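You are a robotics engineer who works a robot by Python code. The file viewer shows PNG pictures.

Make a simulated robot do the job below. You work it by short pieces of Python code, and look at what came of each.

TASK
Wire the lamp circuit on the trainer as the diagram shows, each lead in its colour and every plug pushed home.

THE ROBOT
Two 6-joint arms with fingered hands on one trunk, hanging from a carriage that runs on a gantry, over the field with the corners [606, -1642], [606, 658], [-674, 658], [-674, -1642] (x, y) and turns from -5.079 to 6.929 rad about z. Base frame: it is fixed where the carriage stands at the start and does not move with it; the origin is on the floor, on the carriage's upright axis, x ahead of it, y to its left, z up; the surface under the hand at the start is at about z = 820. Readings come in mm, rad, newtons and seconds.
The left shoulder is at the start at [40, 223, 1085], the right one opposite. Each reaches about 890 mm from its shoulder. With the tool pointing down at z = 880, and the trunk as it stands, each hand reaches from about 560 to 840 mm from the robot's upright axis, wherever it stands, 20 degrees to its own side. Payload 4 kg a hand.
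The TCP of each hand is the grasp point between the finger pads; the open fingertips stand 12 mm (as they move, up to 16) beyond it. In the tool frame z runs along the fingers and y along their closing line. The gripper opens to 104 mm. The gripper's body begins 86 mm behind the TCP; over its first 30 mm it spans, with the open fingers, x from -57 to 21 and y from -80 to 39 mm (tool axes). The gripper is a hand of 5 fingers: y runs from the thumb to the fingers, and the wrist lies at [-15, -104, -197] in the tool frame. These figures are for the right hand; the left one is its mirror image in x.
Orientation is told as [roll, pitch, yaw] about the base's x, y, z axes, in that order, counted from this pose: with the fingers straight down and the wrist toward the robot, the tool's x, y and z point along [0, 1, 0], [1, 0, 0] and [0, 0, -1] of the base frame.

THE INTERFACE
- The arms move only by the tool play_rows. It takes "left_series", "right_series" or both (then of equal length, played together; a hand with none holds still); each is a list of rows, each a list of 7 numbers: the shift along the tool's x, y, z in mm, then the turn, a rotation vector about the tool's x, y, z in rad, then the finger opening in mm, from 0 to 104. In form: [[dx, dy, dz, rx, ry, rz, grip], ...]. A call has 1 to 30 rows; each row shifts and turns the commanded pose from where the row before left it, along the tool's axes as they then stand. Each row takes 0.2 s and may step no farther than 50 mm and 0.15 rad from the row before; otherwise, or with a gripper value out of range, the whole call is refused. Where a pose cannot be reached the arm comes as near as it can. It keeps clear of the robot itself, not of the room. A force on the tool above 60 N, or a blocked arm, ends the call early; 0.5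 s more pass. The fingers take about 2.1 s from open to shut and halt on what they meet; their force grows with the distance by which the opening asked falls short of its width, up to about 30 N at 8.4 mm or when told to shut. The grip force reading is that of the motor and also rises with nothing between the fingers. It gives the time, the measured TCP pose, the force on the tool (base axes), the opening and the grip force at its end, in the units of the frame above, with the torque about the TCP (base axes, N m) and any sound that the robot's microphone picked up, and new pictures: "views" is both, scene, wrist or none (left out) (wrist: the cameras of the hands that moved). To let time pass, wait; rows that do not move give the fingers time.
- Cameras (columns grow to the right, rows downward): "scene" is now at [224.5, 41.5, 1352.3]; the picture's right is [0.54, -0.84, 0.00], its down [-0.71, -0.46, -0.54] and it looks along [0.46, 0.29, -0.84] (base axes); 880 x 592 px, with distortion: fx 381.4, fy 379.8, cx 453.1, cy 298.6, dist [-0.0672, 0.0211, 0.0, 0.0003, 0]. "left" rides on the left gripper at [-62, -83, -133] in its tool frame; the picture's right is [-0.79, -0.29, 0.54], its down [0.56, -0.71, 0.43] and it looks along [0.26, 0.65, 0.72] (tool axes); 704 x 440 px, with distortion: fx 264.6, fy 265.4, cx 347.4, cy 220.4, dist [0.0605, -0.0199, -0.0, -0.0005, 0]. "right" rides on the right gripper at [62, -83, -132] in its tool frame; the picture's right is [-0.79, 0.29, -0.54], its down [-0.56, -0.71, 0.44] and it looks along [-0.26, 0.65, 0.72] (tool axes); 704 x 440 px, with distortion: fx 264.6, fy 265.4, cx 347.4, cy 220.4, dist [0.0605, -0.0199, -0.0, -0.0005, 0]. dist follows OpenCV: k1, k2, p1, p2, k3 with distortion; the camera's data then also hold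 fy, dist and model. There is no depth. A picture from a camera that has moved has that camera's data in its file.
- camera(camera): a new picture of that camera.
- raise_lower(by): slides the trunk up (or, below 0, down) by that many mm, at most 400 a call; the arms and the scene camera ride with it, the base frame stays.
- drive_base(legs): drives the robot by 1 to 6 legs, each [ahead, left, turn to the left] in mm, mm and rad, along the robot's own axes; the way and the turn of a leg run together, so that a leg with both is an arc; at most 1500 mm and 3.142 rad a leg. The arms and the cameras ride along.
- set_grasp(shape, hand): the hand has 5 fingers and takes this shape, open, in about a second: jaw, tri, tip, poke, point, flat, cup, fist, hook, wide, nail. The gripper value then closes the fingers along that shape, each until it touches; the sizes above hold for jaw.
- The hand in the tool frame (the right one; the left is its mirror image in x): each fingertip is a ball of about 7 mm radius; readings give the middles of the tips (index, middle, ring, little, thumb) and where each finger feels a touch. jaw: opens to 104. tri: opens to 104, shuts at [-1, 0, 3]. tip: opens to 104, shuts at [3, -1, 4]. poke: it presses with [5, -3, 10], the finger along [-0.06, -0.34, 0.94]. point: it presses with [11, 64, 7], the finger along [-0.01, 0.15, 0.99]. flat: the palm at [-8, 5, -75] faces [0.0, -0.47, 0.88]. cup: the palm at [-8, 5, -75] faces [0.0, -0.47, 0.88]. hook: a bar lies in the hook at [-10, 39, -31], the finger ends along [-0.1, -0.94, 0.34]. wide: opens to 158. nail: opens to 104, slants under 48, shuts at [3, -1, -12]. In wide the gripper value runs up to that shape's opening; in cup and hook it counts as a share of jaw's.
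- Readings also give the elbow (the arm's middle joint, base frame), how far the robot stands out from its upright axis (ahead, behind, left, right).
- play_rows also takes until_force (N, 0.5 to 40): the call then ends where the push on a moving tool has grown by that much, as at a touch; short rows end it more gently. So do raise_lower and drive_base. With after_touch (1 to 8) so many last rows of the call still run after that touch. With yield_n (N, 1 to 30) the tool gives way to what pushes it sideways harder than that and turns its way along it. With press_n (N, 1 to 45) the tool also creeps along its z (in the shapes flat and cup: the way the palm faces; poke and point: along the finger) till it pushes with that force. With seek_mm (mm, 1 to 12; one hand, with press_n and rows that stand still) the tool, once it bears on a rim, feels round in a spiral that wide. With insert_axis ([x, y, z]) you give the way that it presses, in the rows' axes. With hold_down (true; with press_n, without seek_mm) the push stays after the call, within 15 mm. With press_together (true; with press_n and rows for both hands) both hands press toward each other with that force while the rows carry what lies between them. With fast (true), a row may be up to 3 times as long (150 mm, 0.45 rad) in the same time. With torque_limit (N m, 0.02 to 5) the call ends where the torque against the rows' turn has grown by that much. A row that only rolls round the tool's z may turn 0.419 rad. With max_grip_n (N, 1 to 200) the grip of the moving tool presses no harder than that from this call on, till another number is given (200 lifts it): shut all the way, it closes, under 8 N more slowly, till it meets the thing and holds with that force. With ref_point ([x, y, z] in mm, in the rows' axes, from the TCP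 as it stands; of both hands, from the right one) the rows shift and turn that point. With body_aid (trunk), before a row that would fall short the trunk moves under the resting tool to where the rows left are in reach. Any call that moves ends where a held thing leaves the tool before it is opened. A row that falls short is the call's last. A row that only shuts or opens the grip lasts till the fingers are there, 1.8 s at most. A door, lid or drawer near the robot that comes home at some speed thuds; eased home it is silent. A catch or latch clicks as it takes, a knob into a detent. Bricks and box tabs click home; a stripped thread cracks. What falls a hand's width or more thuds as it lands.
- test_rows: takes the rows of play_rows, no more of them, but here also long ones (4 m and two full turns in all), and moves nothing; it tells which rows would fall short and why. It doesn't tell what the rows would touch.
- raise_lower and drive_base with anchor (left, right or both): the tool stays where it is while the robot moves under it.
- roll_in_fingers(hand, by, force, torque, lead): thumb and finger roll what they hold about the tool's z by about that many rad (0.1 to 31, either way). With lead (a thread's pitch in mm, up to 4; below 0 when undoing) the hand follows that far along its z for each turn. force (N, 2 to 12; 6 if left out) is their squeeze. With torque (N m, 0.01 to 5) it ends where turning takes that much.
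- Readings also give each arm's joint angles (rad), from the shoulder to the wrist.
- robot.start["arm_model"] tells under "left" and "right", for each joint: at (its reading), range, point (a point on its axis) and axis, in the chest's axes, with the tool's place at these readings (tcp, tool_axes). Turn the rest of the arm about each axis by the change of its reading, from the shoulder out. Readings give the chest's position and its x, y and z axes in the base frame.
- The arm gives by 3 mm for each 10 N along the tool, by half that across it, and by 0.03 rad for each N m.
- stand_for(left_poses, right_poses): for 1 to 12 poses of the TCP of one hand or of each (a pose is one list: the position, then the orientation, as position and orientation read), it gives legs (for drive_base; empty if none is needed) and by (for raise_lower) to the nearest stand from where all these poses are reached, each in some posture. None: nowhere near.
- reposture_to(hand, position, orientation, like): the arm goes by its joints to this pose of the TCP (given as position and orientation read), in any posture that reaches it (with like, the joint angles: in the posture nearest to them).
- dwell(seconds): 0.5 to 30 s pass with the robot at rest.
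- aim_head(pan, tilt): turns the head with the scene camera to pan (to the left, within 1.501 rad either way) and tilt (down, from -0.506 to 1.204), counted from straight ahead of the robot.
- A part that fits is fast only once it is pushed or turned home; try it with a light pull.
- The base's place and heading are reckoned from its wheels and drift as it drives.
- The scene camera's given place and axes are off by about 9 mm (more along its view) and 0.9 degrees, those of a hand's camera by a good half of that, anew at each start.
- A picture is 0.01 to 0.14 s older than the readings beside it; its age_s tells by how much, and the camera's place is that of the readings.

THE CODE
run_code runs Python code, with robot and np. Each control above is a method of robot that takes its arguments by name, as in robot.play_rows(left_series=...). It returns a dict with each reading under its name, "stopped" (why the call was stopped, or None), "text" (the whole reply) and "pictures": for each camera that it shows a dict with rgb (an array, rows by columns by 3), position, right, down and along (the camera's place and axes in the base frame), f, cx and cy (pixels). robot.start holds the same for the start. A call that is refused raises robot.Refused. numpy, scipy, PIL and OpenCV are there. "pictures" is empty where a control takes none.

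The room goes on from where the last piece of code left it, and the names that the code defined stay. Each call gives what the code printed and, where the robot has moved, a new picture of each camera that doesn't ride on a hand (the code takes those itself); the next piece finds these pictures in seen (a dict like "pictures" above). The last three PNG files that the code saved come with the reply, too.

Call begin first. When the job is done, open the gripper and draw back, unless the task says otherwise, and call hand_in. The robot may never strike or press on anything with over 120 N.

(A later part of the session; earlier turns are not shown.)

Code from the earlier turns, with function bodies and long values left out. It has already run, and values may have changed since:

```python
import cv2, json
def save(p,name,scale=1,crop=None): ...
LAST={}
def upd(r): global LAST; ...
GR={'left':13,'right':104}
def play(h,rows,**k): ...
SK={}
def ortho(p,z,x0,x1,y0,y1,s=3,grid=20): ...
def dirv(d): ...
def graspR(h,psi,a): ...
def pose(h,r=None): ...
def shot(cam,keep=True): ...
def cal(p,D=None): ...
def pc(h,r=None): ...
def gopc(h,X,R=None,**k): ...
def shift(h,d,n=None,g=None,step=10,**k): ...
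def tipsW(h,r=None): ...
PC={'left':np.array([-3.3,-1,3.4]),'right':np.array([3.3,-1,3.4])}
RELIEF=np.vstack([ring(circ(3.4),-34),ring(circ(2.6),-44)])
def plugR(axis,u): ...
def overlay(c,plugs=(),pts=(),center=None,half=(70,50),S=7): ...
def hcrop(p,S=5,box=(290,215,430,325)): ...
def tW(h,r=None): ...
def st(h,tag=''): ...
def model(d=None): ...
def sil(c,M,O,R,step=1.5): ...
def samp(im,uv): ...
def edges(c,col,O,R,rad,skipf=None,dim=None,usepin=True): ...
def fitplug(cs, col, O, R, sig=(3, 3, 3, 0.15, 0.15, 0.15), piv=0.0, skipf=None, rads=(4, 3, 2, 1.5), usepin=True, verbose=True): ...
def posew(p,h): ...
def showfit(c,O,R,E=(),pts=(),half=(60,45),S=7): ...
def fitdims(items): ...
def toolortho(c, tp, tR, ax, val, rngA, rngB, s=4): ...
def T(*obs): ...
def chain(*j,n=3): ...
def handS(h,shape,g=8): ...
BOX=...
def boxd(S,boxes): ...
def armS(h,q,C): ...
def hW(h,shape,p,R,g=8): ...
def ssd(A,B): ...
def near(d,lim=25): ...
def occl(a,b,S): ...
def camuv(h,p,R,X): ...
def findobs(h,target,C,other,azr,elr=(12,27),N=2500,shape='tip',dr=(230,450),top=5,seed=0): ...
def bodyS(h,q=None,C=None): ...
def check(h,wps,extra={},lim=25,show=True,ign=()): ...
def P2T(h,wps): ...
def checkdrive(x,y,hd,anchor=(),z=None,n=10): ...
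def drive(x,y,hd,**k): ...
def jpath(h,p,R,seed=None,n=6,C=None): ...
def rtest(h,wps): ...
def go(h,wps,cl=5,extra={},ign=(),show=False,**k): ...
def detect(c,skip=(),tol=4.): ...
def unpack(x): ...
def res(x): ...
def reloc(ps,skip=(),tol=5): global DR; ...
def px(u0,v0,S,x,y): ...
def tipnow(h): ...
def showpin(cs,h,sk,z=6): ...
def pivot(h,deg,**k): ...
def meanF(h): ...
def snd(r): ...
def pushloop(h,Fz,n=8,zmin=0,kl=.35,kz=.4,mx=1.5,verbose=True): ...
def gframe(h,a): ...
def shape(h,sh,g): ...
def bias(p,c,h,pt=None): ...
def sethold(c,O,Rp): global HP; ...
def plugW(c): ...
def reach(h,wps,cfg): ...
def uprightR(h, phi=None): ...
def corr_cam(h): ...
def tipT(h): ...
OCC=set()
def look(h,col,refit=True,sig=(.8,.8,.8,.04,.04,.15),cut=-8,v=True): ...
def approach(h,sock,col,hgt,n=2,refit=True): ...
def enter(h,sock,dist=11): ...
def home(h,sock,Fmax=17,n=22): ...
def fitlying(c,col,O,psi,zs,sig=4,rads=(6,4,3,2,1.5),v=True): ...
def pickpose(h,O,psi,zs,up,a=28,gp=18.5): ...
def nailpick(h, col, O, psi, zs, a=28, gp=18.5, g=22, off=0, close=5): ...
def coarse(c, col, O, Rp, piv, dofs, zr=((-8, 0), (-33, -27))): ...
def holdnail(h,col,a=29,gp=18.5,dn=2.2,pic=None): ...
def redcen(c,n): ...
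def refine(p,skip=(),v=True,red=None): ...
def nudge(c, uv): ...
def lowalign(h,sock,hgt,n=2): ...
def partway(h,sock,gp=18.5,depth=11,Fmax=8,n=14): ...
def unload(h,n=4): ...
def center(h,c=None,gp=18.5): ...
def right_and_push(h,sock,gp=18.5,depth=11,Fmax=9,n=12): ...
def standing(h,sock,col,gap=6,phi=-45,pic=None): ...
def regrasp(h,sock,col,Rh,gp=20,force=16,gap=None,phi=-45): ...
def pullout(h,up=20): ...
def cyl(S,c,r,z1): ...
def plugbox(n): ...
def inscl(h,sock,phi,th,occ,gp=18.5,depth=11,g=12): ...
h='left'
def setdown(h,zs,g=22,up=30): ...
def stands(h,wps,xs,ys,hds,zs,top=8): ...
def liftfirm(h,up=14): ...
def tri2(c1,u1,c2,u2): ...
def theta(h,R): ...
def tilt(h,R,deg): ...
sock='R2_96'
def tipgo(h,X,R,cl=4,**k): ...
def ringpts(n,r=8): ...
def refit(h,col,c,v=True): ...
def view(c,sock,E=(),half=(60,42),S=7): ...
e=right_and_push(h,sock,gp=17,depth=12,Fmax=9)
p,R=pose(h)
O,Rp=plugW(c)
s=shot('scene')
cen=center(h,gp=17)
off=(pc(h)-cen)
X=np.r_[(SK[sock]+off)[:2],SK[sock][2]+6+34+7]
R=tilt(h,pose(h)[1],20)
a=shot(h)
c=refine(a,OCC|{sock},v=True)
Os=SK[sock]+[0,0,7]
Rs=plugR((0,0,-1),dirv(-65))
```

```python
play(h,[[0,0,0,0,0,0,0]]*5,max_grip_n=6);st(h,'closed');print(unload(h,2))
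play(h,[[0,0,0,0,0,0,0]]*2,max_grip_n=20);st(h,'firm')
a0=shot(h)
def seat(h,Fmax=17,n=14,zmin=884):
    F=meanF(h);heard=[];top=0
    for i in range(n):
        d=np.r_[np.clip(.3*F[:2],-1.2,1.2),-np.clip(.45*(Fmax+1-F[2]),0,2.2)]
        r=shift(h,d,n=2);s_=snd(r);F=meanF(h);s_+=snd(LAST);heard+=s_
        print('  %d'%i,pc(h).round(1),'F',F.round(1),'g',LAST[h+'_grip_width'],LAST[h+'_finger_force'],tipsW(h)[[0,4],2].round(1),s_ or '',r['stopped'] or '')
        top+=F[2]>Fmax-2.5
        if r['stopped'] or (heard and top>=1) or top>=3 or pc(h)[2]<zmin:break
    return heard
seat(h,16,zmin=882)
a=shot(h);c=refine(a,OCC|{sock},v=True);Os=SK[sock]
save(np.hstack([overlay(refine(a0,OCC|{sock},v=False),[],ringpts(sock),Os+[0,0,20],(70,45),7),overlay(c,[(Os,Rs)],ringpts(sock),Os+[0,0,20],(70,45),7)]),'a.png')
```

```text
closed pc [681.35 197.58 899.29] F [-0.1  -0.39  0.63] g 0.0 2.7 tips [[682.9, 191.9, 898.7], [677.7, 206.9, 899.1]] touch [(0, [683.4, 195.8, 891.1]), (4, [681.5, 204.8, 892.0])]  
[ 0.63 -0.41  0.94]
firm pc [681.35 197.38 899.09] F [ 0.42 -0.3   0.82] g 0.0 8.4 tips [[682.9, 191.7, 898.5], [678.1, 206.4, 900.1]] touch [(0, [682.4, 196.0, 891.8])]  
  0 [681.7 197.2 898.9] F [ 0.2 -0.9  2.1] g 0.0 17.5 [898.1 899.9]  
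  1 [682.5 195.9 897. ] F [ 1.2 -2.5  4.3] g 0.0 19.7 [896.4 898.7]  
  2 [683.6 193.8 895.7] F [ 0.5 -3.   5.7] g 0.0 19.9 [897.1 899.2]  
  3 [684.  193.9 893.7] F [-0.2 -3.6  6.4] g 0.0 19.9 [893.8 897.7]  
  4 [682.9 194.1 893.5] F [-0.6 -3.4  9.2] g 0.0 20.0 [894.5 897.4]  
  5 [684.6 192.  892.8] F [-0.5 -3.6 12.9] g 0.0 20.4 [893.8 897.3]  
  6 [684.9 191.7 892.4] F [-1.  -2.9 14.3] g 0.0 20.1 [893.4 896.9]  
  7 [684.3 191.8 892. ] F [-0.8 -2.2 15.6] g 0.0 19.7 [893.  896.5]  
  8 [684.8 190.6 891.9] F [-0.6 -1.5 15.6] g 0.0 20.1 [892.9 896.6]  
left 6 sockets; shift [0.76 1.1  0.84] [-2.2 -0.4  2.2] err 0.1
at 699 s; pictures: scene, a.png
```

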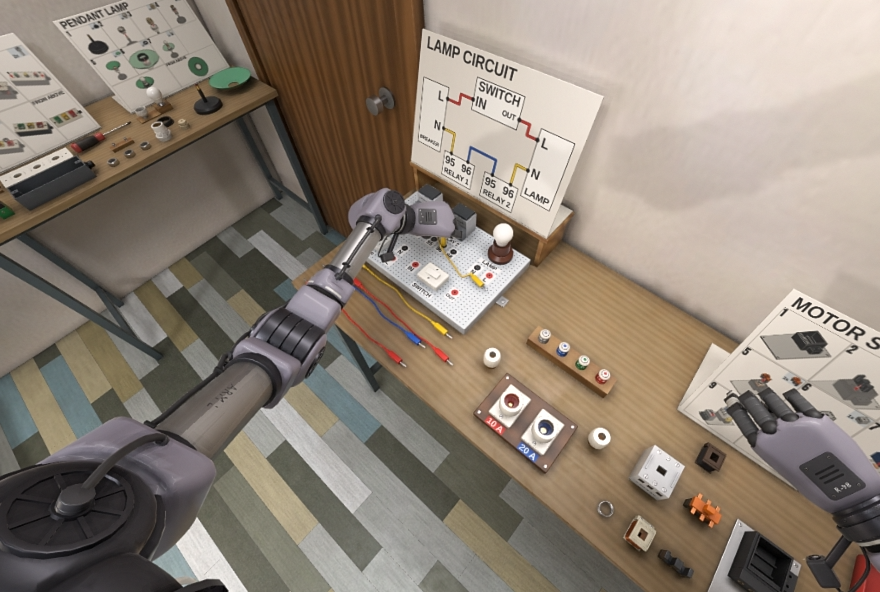

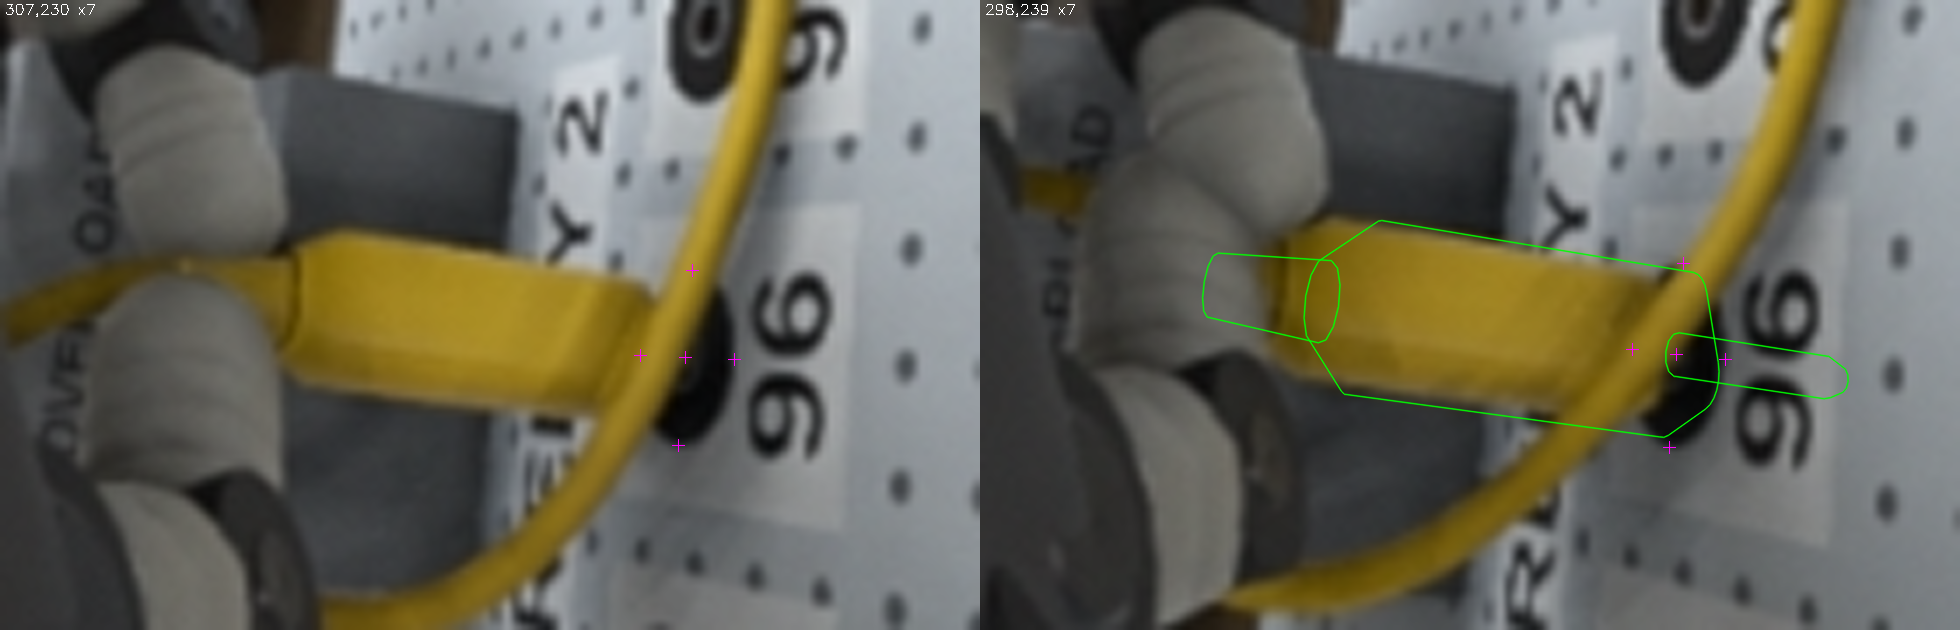

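```python
st(h)
def seat(h,Fmax=17,n=14,zmin=884,kl=.15):
    F=meanF(h);heard=[];top=0
    for i in range(n):
        d=np.r_[np.clip(kl*F[:2],-.8,.8),-np.clip(.4*(Fmax+1-F[2]),0,1.6)]
        r=shift(h,d,n=2);s_=snd(r);F=meanF(h);s_+=snd(LAST);heard+=s_
        print('  %d'%i,pc(h).round(1),'F',F.round(1),'g',LAST[h+'_grip_width'],LAST[h+'_finger_force'],tW(h),s_ or '',r['stopped'] or '')
        top+=F[2]>Fmax-2.5
        if r['stopped'] or (heard and top>=1) or top>=2 or pc(h)[2]<zmin:break
    return heard
seat(h,26,zmin=880)
a=shot(h);c=refine(a,OCC|{sock},v=True);Os=SK[sock]
save(np.hstack([overlay(c,[],ringpts(sock),Os+[0,0,20],(70,45),7),overlay(c,[(Os,Rs)],ringpts(sock),Os+[0,0,20],(70,45),7)]),'a.png')
```

```text
pc [684.8  190.63 891.9 ] F [-0.57 -1.52 15.64] g 0.0 20.1 tips [[682.6, 188.8, 892.9], [685.8, 195.3, 896.6]] touch [(0, [686.7, 192.7, 888.7]), (4, [686.9, 195.1, 890.2])]  
  0 [685.1 190.5 891.7] F [-1.5 -1.8 16.8] g 0.0 20.4 [(0, [686.8, 193.3, 888.9]), (4, [687.1, 194.6, 890.2])]  
  1 [683.9 189.5 886.1] F [ 2.3 -2.1  9.3] g 0.0 19.9 [(0, [684.0, 192.1, 884.6]), (4, [682.9, 196.2, 885.5])] ['heard: snap'] 
  2 [684.1 189.6 886. ] F [ 0.9 -2.2 11.7] g 0.0 20.5 [(0, [683.9, 193.0, 883.8]), (4, [683.5, 195.8, 885.5])]  
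  3 [685.1 189.7 886. ] F [-0.9 -3.3 15.9] g 0.0 19.8 [(0, [684.5, 194.0, 884.4]), (4, [684.2, 197.5, 886.0])]  
  4 [685.2 189.6 885.9] F [-1.3 -2.4 17.6] g 0.0 19.7 [(0, [684.1, 194.2, 883.4]), (4, [684.0, 197.2, 886.1])]  
  5 [685.6 189.4 885.3] F [-2.2 -3.6 21.2] g 0.0 19.3 [(0, [684.6, 193.2, 883.7]), (4, [683.8, 196.7, 884.9])]  
  6 [685.7 189.3 885.2] F [-1.8 -2.6 22.5] g 0.0 19.7 [(0, [685.5, 193.0, 883.6]), (4, [683.2, 197.5, 885.6])]  
  7 [685.8 188.2 882.7] F [-1.7 -4.4 23.4] g 0.0 20.2 [(0, [683.7, 193.5, 882.7]), (4, [682.1, 198.9, 884.8])]  
  8 [685.8 188.1 882.6] F [-0.8 -3.5 26. ] g 0.0 20.0 [(0, [684.1, 192.9, 881.7]), (4, [682.8, 198.1, 883.8])]  
left 5 sockets; shift [ 0.05  0.36 -0.42] [-1.1 -0.7 -0.3] err 0.05
at 709 s; pictures: scene, a.png
```

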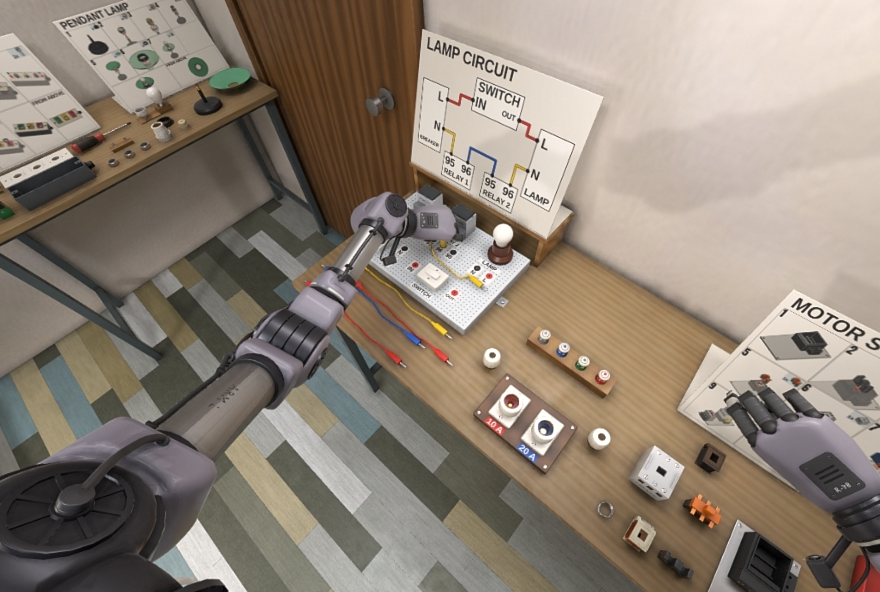

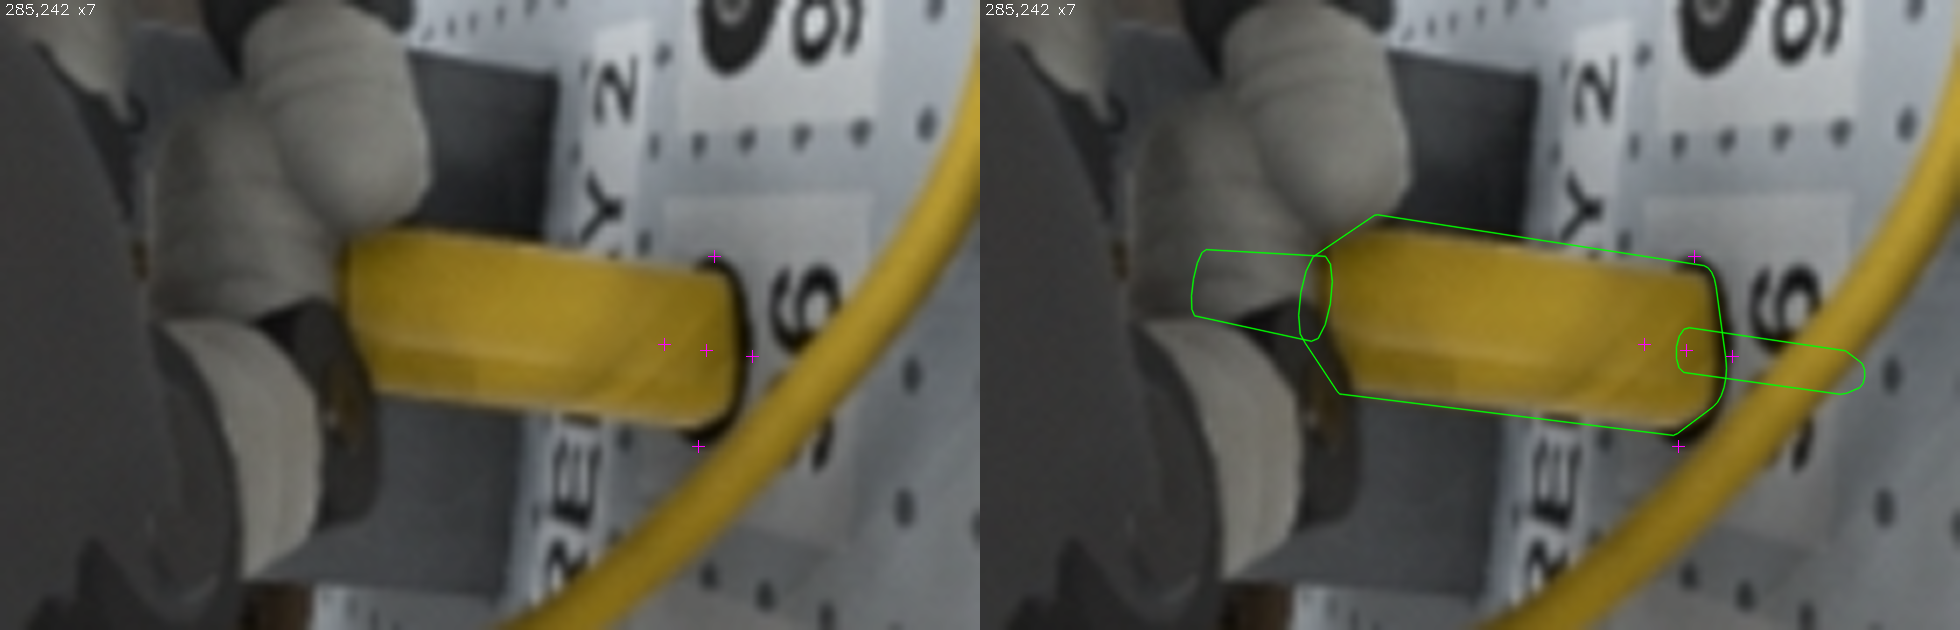

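```python
def release(h,back=30,up=70,g=26):
    shift(h,(0,0,7),step=2);unload(h,2)
    play(h,[[0,0,0,0,0,0,g]]*4);st(h,'open')
    z=pose(h)[1][:,2].copy();z[2]=0;z/=np.linalg.norm(z)
    r=shift(h,-z*back+[0,0,12],step=4,until_force=3);print(r['stopped'],snd(r))
    r=shift(h,[0,0,up],step=6,until_force=2.5);print(r['stopped'],snd(r));st(h,'away')
release(h);OCC={'R2_96'}
a=shot(h);s=shot('scene');save(a,'a.png',2);save(s,'s.png',4,(330,140,580,340))
```

```text
open pc [690.72 183.13 891.93] F [ 5.96 -6.23  8.43] g 33.6 0.0 tips [[699.8, 164.2, 894.5], [681.2, 197.4, 891.5]] touch [(4, [680.4, 199.8, 884.6])]  
stopped in row 2 (left hand): the force on the tool changed by as much as was asked; the commanded pose now lies on the row's line, as far along as the tool got []
stopped in row 2 (left hand): the force on the tool changed by as much as was asked; the commanded pose now lies on the row's line, as far along as the tool got []
away pc [690.72 176.71 894.26] F [ 4.5 -5.   0.3] g 33.3 0.1 tips [[699.8, 157.8, 896.9], [678.0, 195.0, 892.3]] touch [(4, [678.3, 196.9, 884.4])] stopped in row 2 (left hand): the force on the tool changed by as much as was asked; the commanded pose now lies on the row's line, as far along as the tool got
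at 717 s; pictures: scene, a.png, s.png
```

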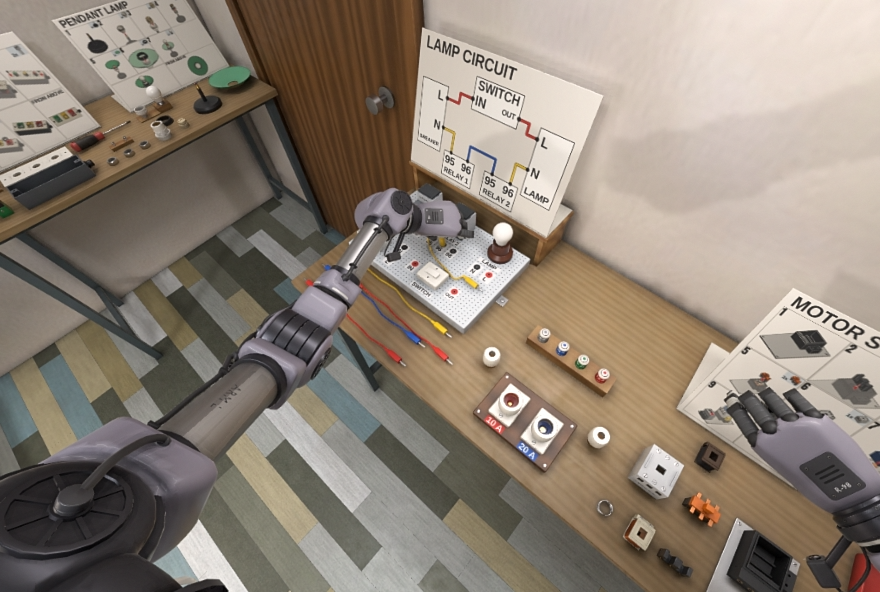

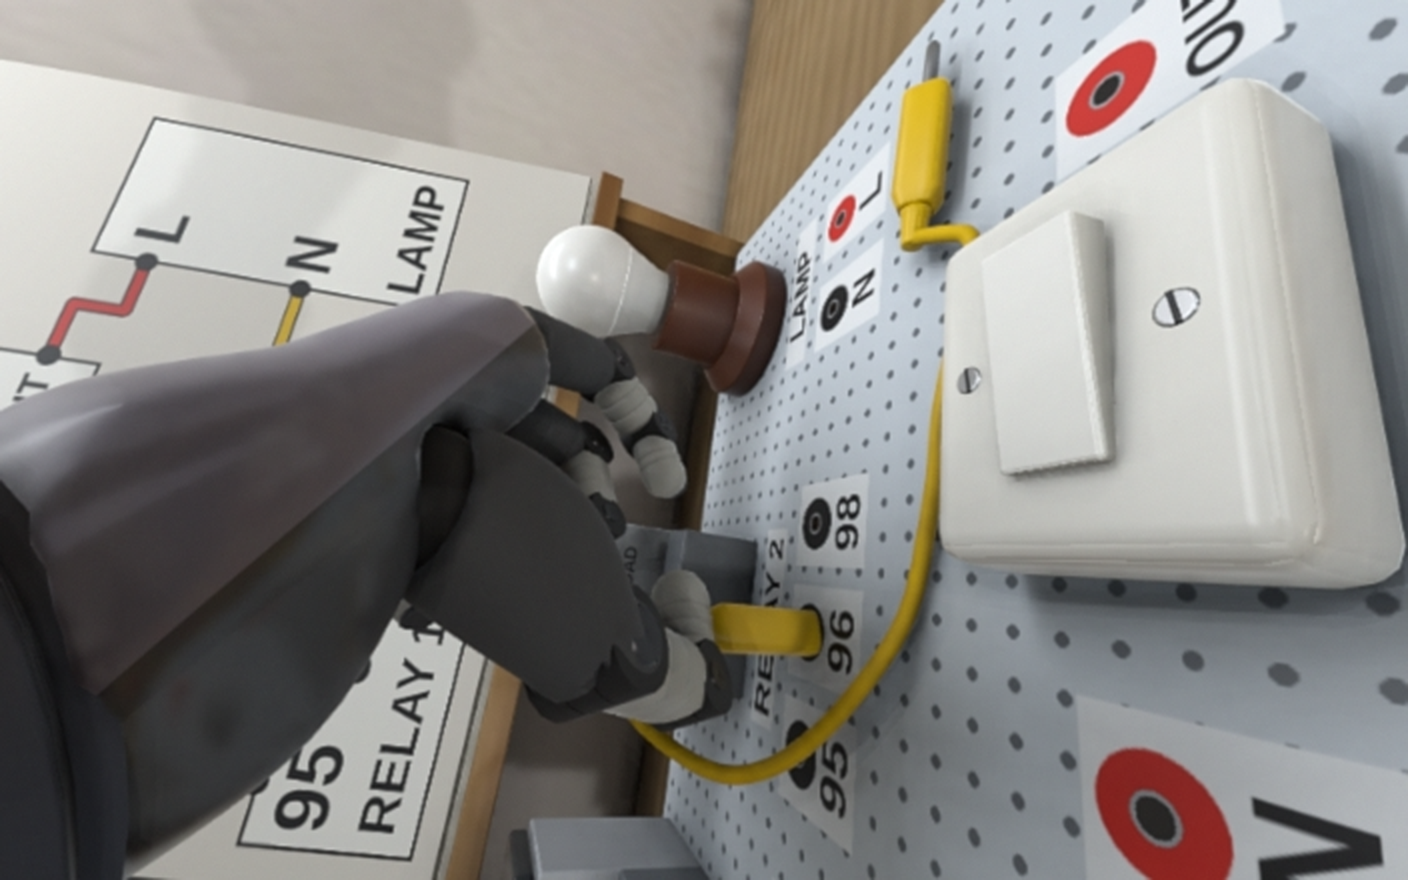

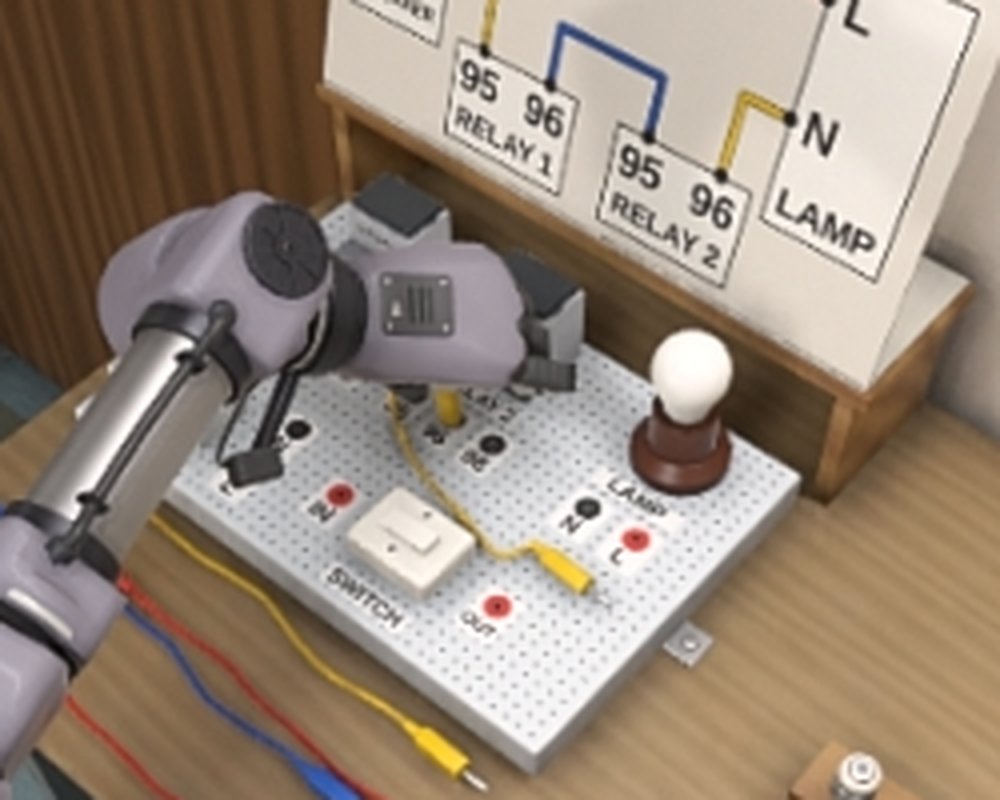

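```python
print(meanF(h),LAST['left_torque'] if 'left_torque' in LAST else [k for k in LAST if 'left' in k]);st(h)
for i in range(5):
    r=shift(h,(0,0,2),n=2);F=meanF(h);st(h,str(snd(r)))
    if F[2]<-2:break
a=shot(h);save(hcrop(a,6,(270,210,410,340)),'a.png')
```

```text
[ 4.12 -4.65 -0.6 ] ['left_position', 'left_orientation', 'left_contact_force', 'left_mean force', 'left_ft_torque', 'left_grip_width', 'left_finger_force', 'left_shape', 'left_fingertips', 'left_touch', 'left_joint angles', 'left_elbow', 'trunk travel left (down, up)']
 pc [691.14 175.84 892.78] F [ 4.12 -4.65 -0.6 ] g 33.3 0.0 tips [[700.2, 156.9, 895.4], [681.4, 193.9, 892.9]] touch [(4, [679.0, 195.9, 883.7])]  
[] pc [691.14 175.64 893.19] F [ 5.52 -5.31 -3.09] g 33.2 0.0 tips [[700.2, 156.7, 895.8], [679.5, 194.9, 892.9]] touch [(4, [680.8, 196.6, 883.2])]
at 721 s; pictures: scene, a.png
```

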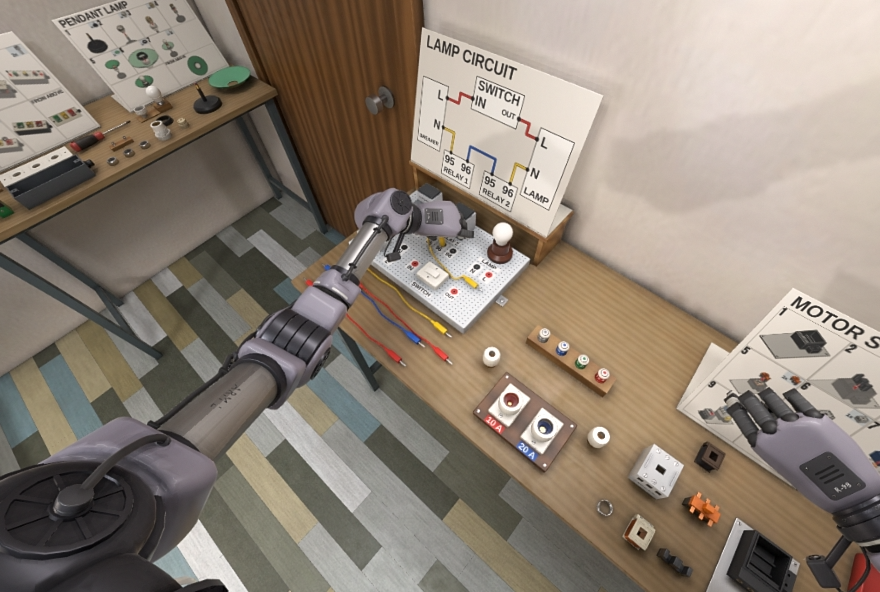

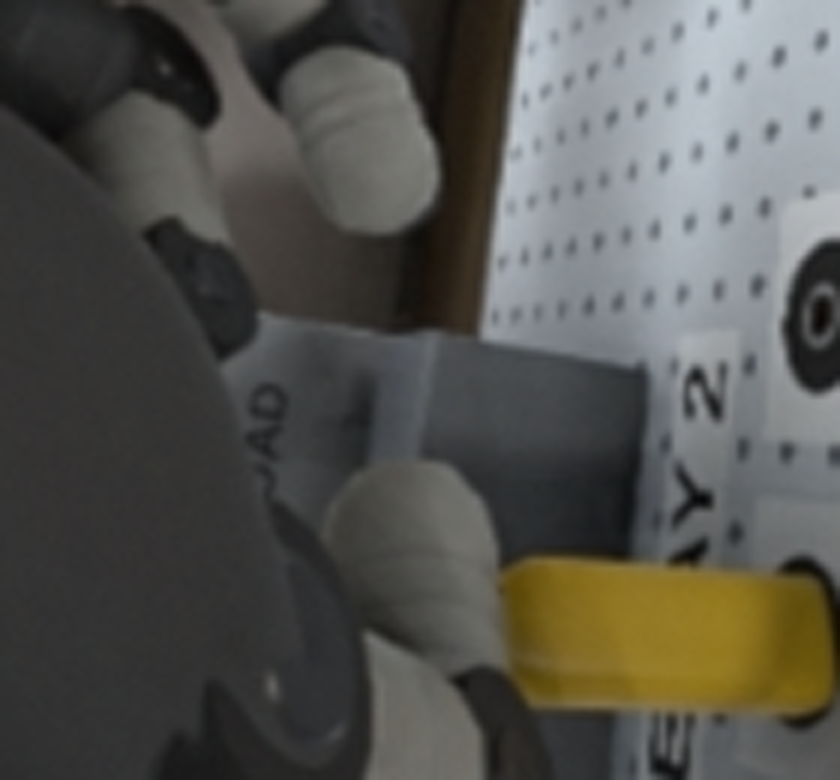

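```python
bk=dirv(205)
F=meanF(h)
for i in range(9):
    d=bk*2.5+np.array([0,0,-np.clip(.35*(3-F[2]),-1,2)])+.1*np.r_[F[:2],0]*0
    r=shift(h,d,n=2);F=meanF(h);st(h,str(snd(r)))
    if np.linalg.norm(F)<1.5 or np.linalg.norm(F)>18:break
a=shot(h);save(hcrop(a,6,(270,210,410,340)),'a.png')
```

```text
[] pc [690.12 176.83 892.66] F [ 6.11 -4.31 -1.13] g 33.2 0.0 tips [[699.1, 157.9, 895.3], [678.5, 196.1, 892.4]] touch [(4, [679.8, 198.6, 882.3])]  
[] pc [689.1  174.44 892.44] F [ 9.09 -4.37  0.05] g 33.3 0.0 tips [[698.1, 155.5, 895.0], [678.4, 193.7, 892.1]] touch [(4, [679.3, 195.3, 883.2])]  
[] pc [686.98 173.64 892.61] F [10.05 -3.7   0.21] g 33.4 0.0 tips [[696.0, 154.6, 895.2], [676.1, 193.4, 891.9]] touch [(4, [676.8, 194.8, 883.3])]  
[] pc [685.89 174.04 892.63] F [11.74 -2.16  1.11] g 33.1 0.0 tips [[694.8, 155.0, 895.2], [675.4, 193.0, 891.7]] touch [(4, [675.2, 195.1, 882.9])]  
[] pc [684.86 172.67 892.7 ] F [13.21 -2.48  0.31] g 33.3 0.1 tips [[693.7, 153.6, 895.3], [674.4, 191.7, 891.7]] touch [(4, [675.5, 194.7, 884.3])]  
[] pc [675.44 173.15 887.85] F [-0.04 -0.01  0.05] g 28.7 0.1 tips [[684.5, 154.2, 890.4], [666.3, 191.1, 886.5]] touch None
at 731 s; pictures: scene, a.png
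```

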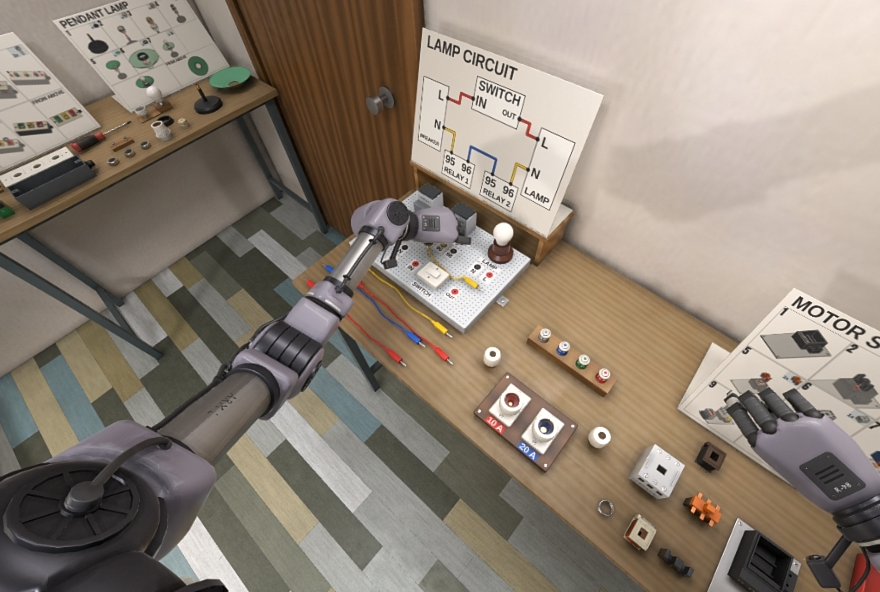

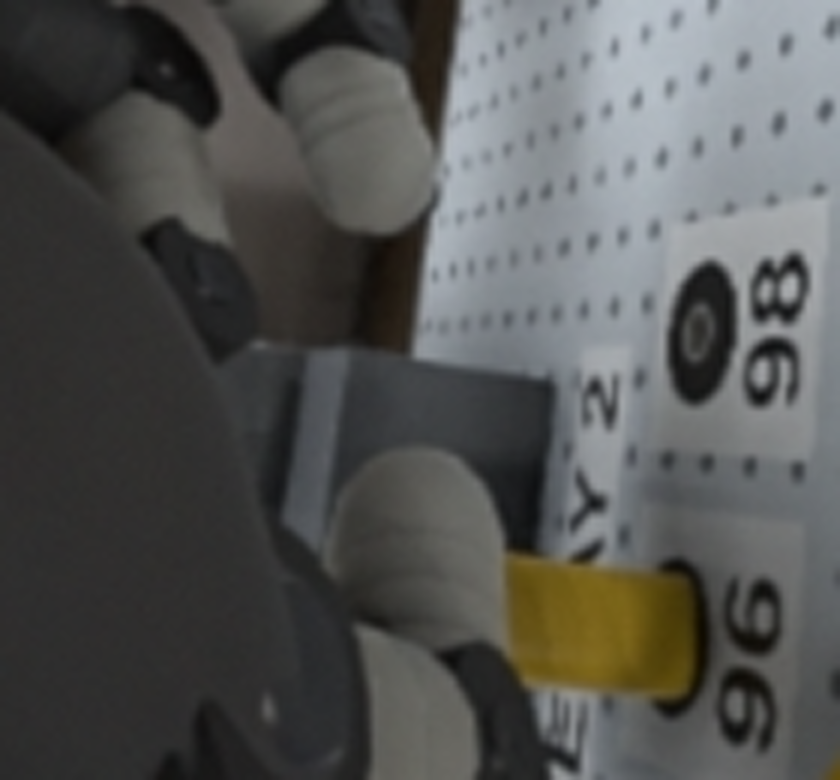

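```python
r=shift(h,bk*10+[0,0,10],step=3);st(h)
r=shift(h,[0,0,70],step=6,until_force=2.5);print(r['stopped'],snd(r));st(h,'away')
X,R=pickpose(h,np.array([640,45,856.]),268,850,80,20,18.5)
go(h,P2T(h,[(X+[0,30,40],R),(X,R)]),cl=8,show=True,step=20)
upd(robot.dwell(seconds=.5));a=shot(h);s=shot('scene');c=refine(a,OCC);cs=refine(s,OCC)
save(a,'a.png',2);save(np.vstack([ortho(c,855,580,740,0,260,s=4),ortho(cs,855,580,740,0,260,s=4)]),'o.png')
```

```text
pc [666.35 170.23 897.26] F [-0.2  0.2  0. ] g 28.5 0.1 tips [[675.4, 151.3, 899.7], [657.2, 188.2, 895.9]] touch None  
None []
away pc [665.83 169.88 967.05] F [-1.2 -0.4  0.2] g 28.5 0.2 tips [[674.9, 150.9, 969.6], [656.7, 187.9, 965.6]] touch None  
ok  m0.62 e0.000 sv0.39 [ 0.5  0.4  1.5  0.5 -1.4  0.3] {}
ok  m0.65 e0.000 sv0.52 [ 0.5  0.3  1.5  0.5 -1.3  0.3] {}
left 4 sockets; shift [0.17 0.37 0.16] [-0.9  0.8 -2.1] err 0.07
scene 3 sockets; shift [ 0.08  0.07 -0.2 ] [-0.6  0.3 -1. ] err 0.17
at 740 s; pictures: scene, a.png, o.png
```

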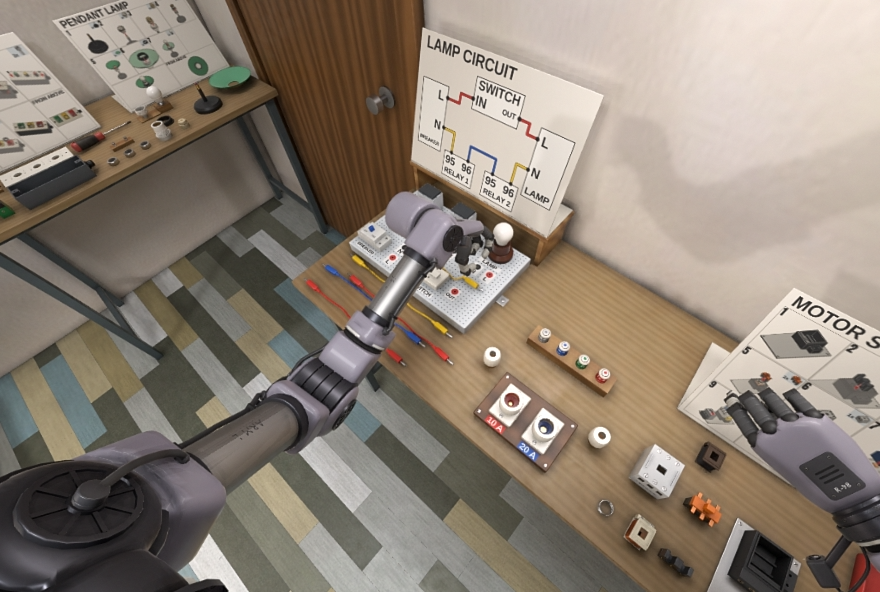

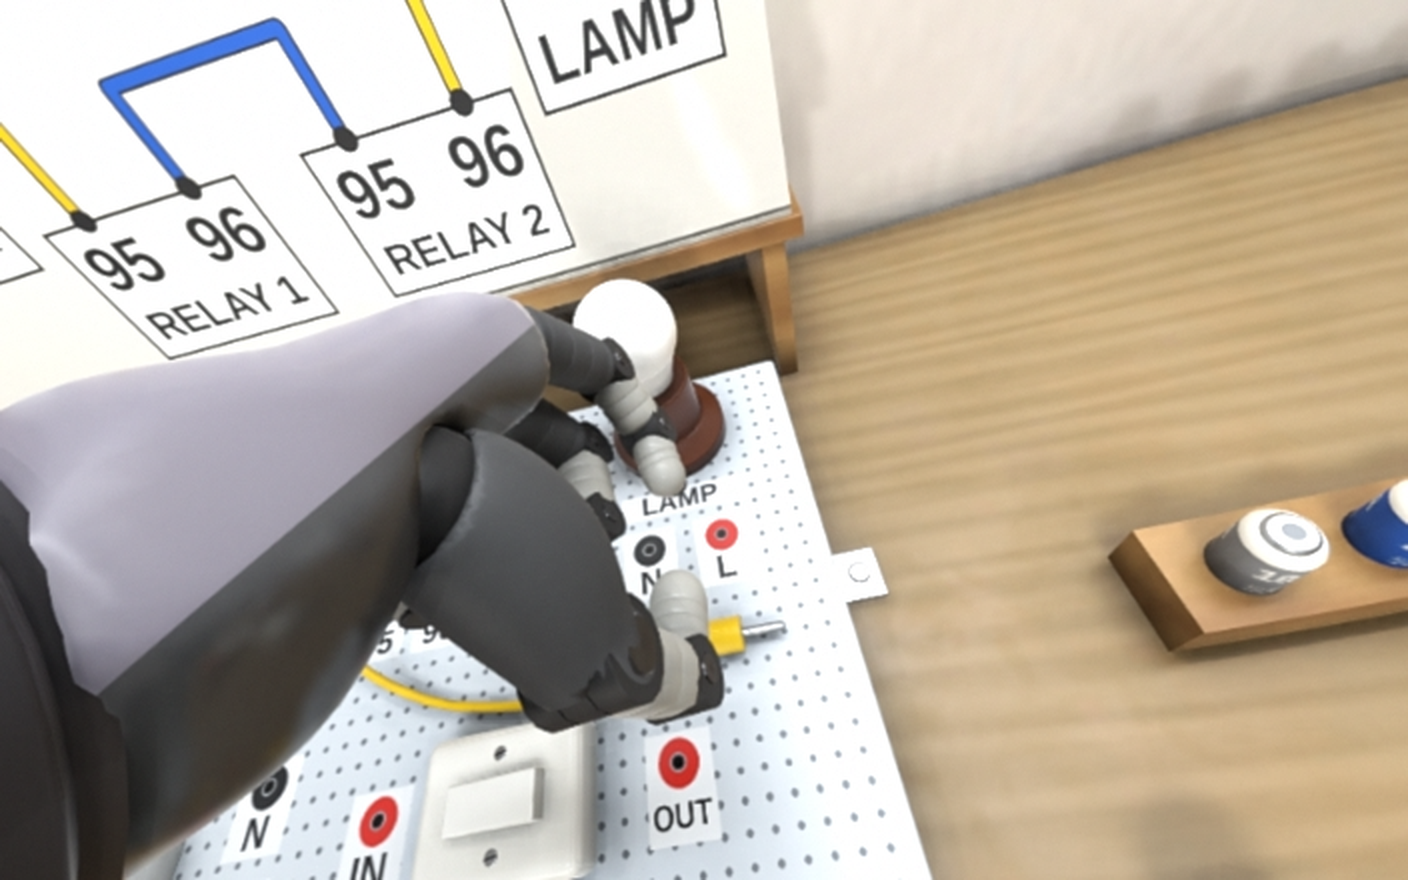

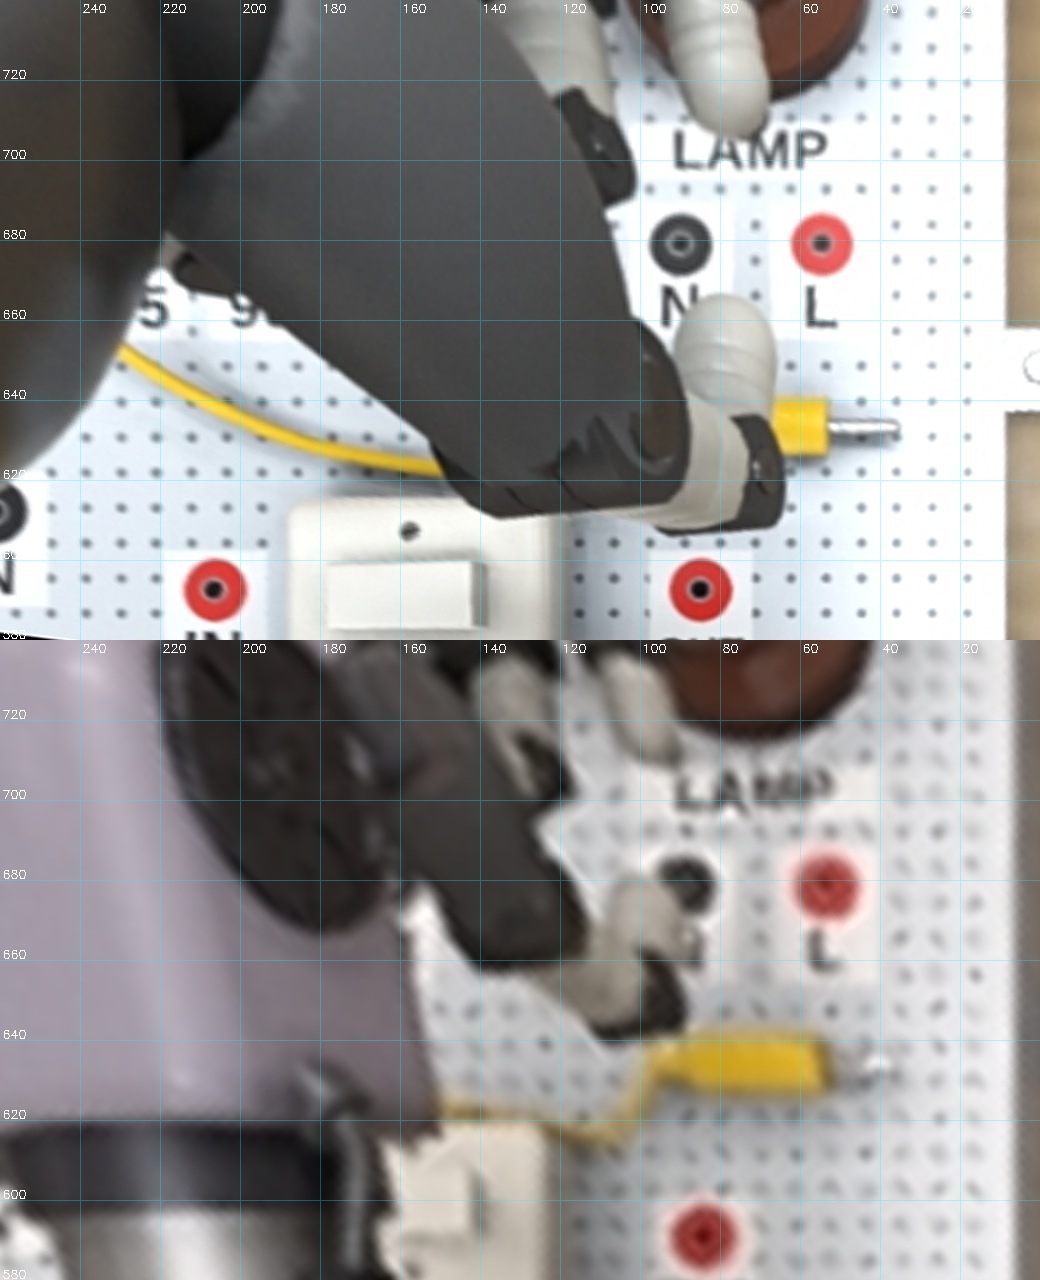

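```python
def plugs(occ=None): return {'p'+n:plugbox(n) for n in (OCC if occ is None else occ)}
def pickcl(h,O,psi,zs,a=29,gp=18.5,extra={}):
    X,R=pickpose(h,np.array(O,float),psi,zs,0,a,gp);S=hW(h,'nail',X-R@PC[h],R,22)
    return near(boxd(S,{**BOX,**plugs(),**extra}),22)
O1=np.array([633.5,53.5,856]);psi=-90
print(pickcl(h,O1,psi,850))
def pickat(h,col,O1,psi,zs,a=29,gp=18.5,extra={},via=None):
    X,R=pickpose(h,np.array(O1,float),psi,zs,28,a,gp);GR[h]=22
    go(h,P2T(h,[(X+[0,0,15],R),(X,R)]),cl=4,extra={**plugs(),**extra},step=15)
    upd(robot.dwell(seconds=.5));p=shot(h);c=cal(p);O1,psi,Rl,E=fitlying(c,col,O1,psi,zs,sig=4)
    im=showfit(c,O1,Rl,E)
    return O1,psi,im
O1,psi,im=pickat(h,'y',O1,psi,850);save(im,'a.png')
```

```text
{'sw': -7, 'board': 0, 'rocker': 4}
lying plug face [634.09  53.18 855.99] psi -90.8 63
at 742 s; pictures: scene, a.png
```

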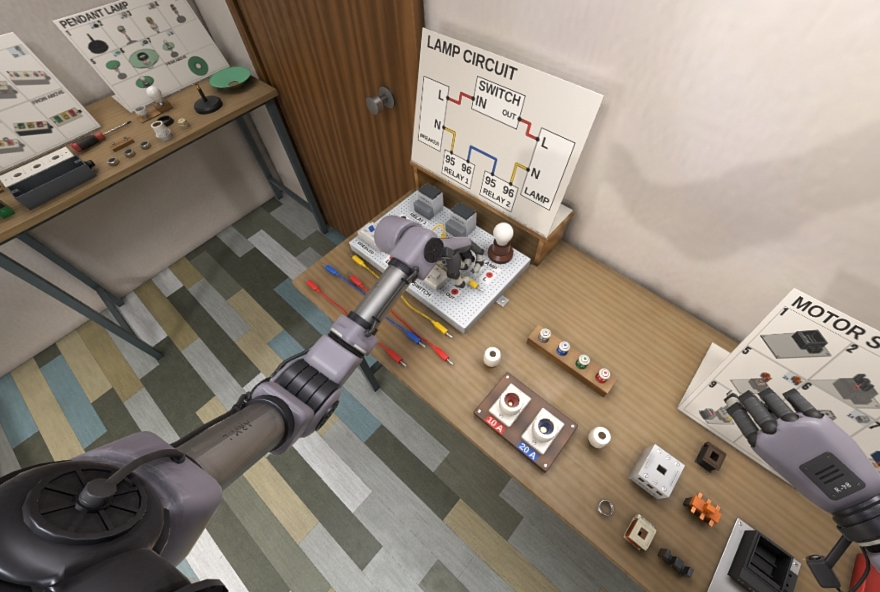

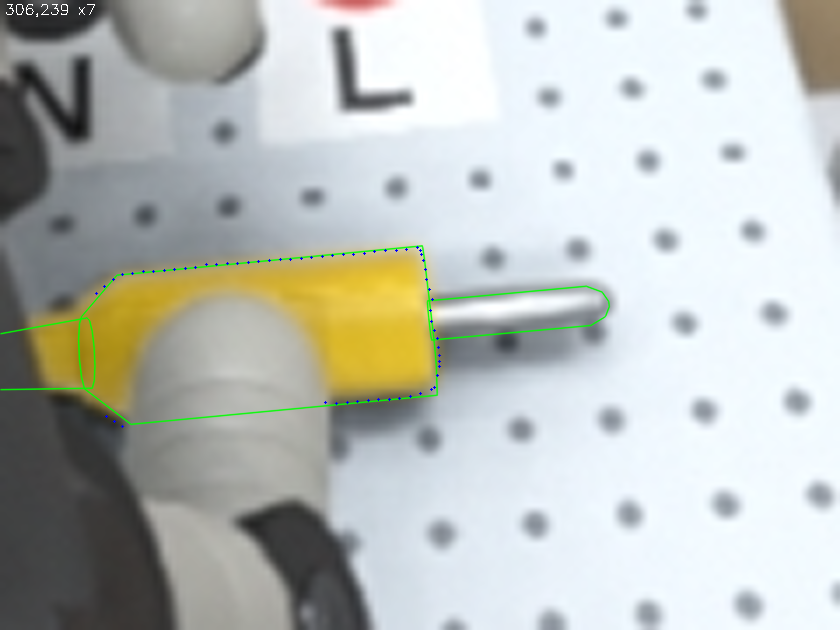

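```python
print(pickcl(h,O1,psi,850,10),pickcl(h,[651,47,856],-95,850,29))
O1,psi,im=pickat(h,'y',O1,psi,850,a=10,gp=18)
ok=nailpick(h,'y',O1,psi,850,a=10,gp=18,g=22)
if ok:
    shift(h,(0,0,9),step=3);st(h,'lifted')
    R=graspR(h,-96,10)
    go(h,P2T(h,[((654,66,867),R)]),cl=4,step=5,astep=.05)
    setdown(h,850)
    O1,psi,im=pickat(h,'y',[651,48],-96,850);save(im,'a.png');print(pickcl(h,O1,psi,850))
```

```text
{'board': 0, 'sw': 7, 'rocker': 14} {'board': 0, 'lampb': 14, 'sw': 15, 'lamp': 19}
lying plug face [632.98  54.65 855.99] psi -91.7 67
lying plug face [633.    54.59 855.99] psi -91.6 67
down pc [633.59  73.9  856.99] F [-0.1 -0.5 -0.6] g 22.4 0.1 tips [[653.5, 73.1, 857.9], [614.5, 74.4, 856.5]] touch None stopped in row 11 (left hand): the force on the tool changed by as much as was asked; the commanded pose now lies on the row's line, as far along as the tool got 
closed pc [633.99  74.3  857.49] F [-0.5  -0.48  2.76] g 10.6 5.4 tips [[644.9, 72.8, 858.0], [619.9, 75.2, 858.2]] touch [(0, [641.0, 74.7, 858.4]), (4, [625.1, 76.1, 855.1])]  
lifted pc [632.79  73.6  864.89] F [-0.5  0.  -0.2] g 8.5 3.0 tips [[644.2, 72.3, 863.7], [619.0, 75.1, 865.6]] touch [(0, [638.1, 73.5, 865.7]), (4, [625.3, 73.7, 865.6])]  
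down pc [655.55  67.77 857.48] F [-0.3  0.4  0. ] g 8.8 2.9 tips [[666.9, 65.8, 856.3], [641.9, 70.2, 858.2]] touch [(0, [660.9, 67.1, 857.2]), (4, [648.5, 69.3, 855.9])] stopped in row 11 (left hand): the force on the tool changed by as much as was asked; the commanded pose now lies on the row's line, as far along as the tool got 
open pc [655.45  65.86 857.78] F [0.16 0.06 0.32] g 21.7 0.0 tips [[673.4, 64.9, 857.5], [637.1, 67.1, 857.5]] touch None  
Traceback (most recent call last):
  File "code126", line 9, in <module>
    O1,psi,im=pickat(h,'y',[651,48],-96,850);save(im,'a.png');print(pickcl(h,O1,psi,850))
              ~~~~~~^^^^^^^^^^^^^^^^^^^^^^^^
  File "code125", line 8, in pickat
    X,R=pickpose(h,np.array(O1,float),psi,zs,28,a,gp);GR[h]=22
        ~~~~~~~~^^^^^^^^^^^^^^^^^^^^^^^^^^^^^^^^^^^^^
  File "code74", line 13, in pickpose
    return np.r_[(O-dirv(psi)*gp)[:2],zs+7+up],graspR(h,psi,a)
                  ~^~~~~~~~~~~~~
ValueError: operands could not be broadcast together with shapes (2,) (3,)
at 761 s; pictures: scene
```

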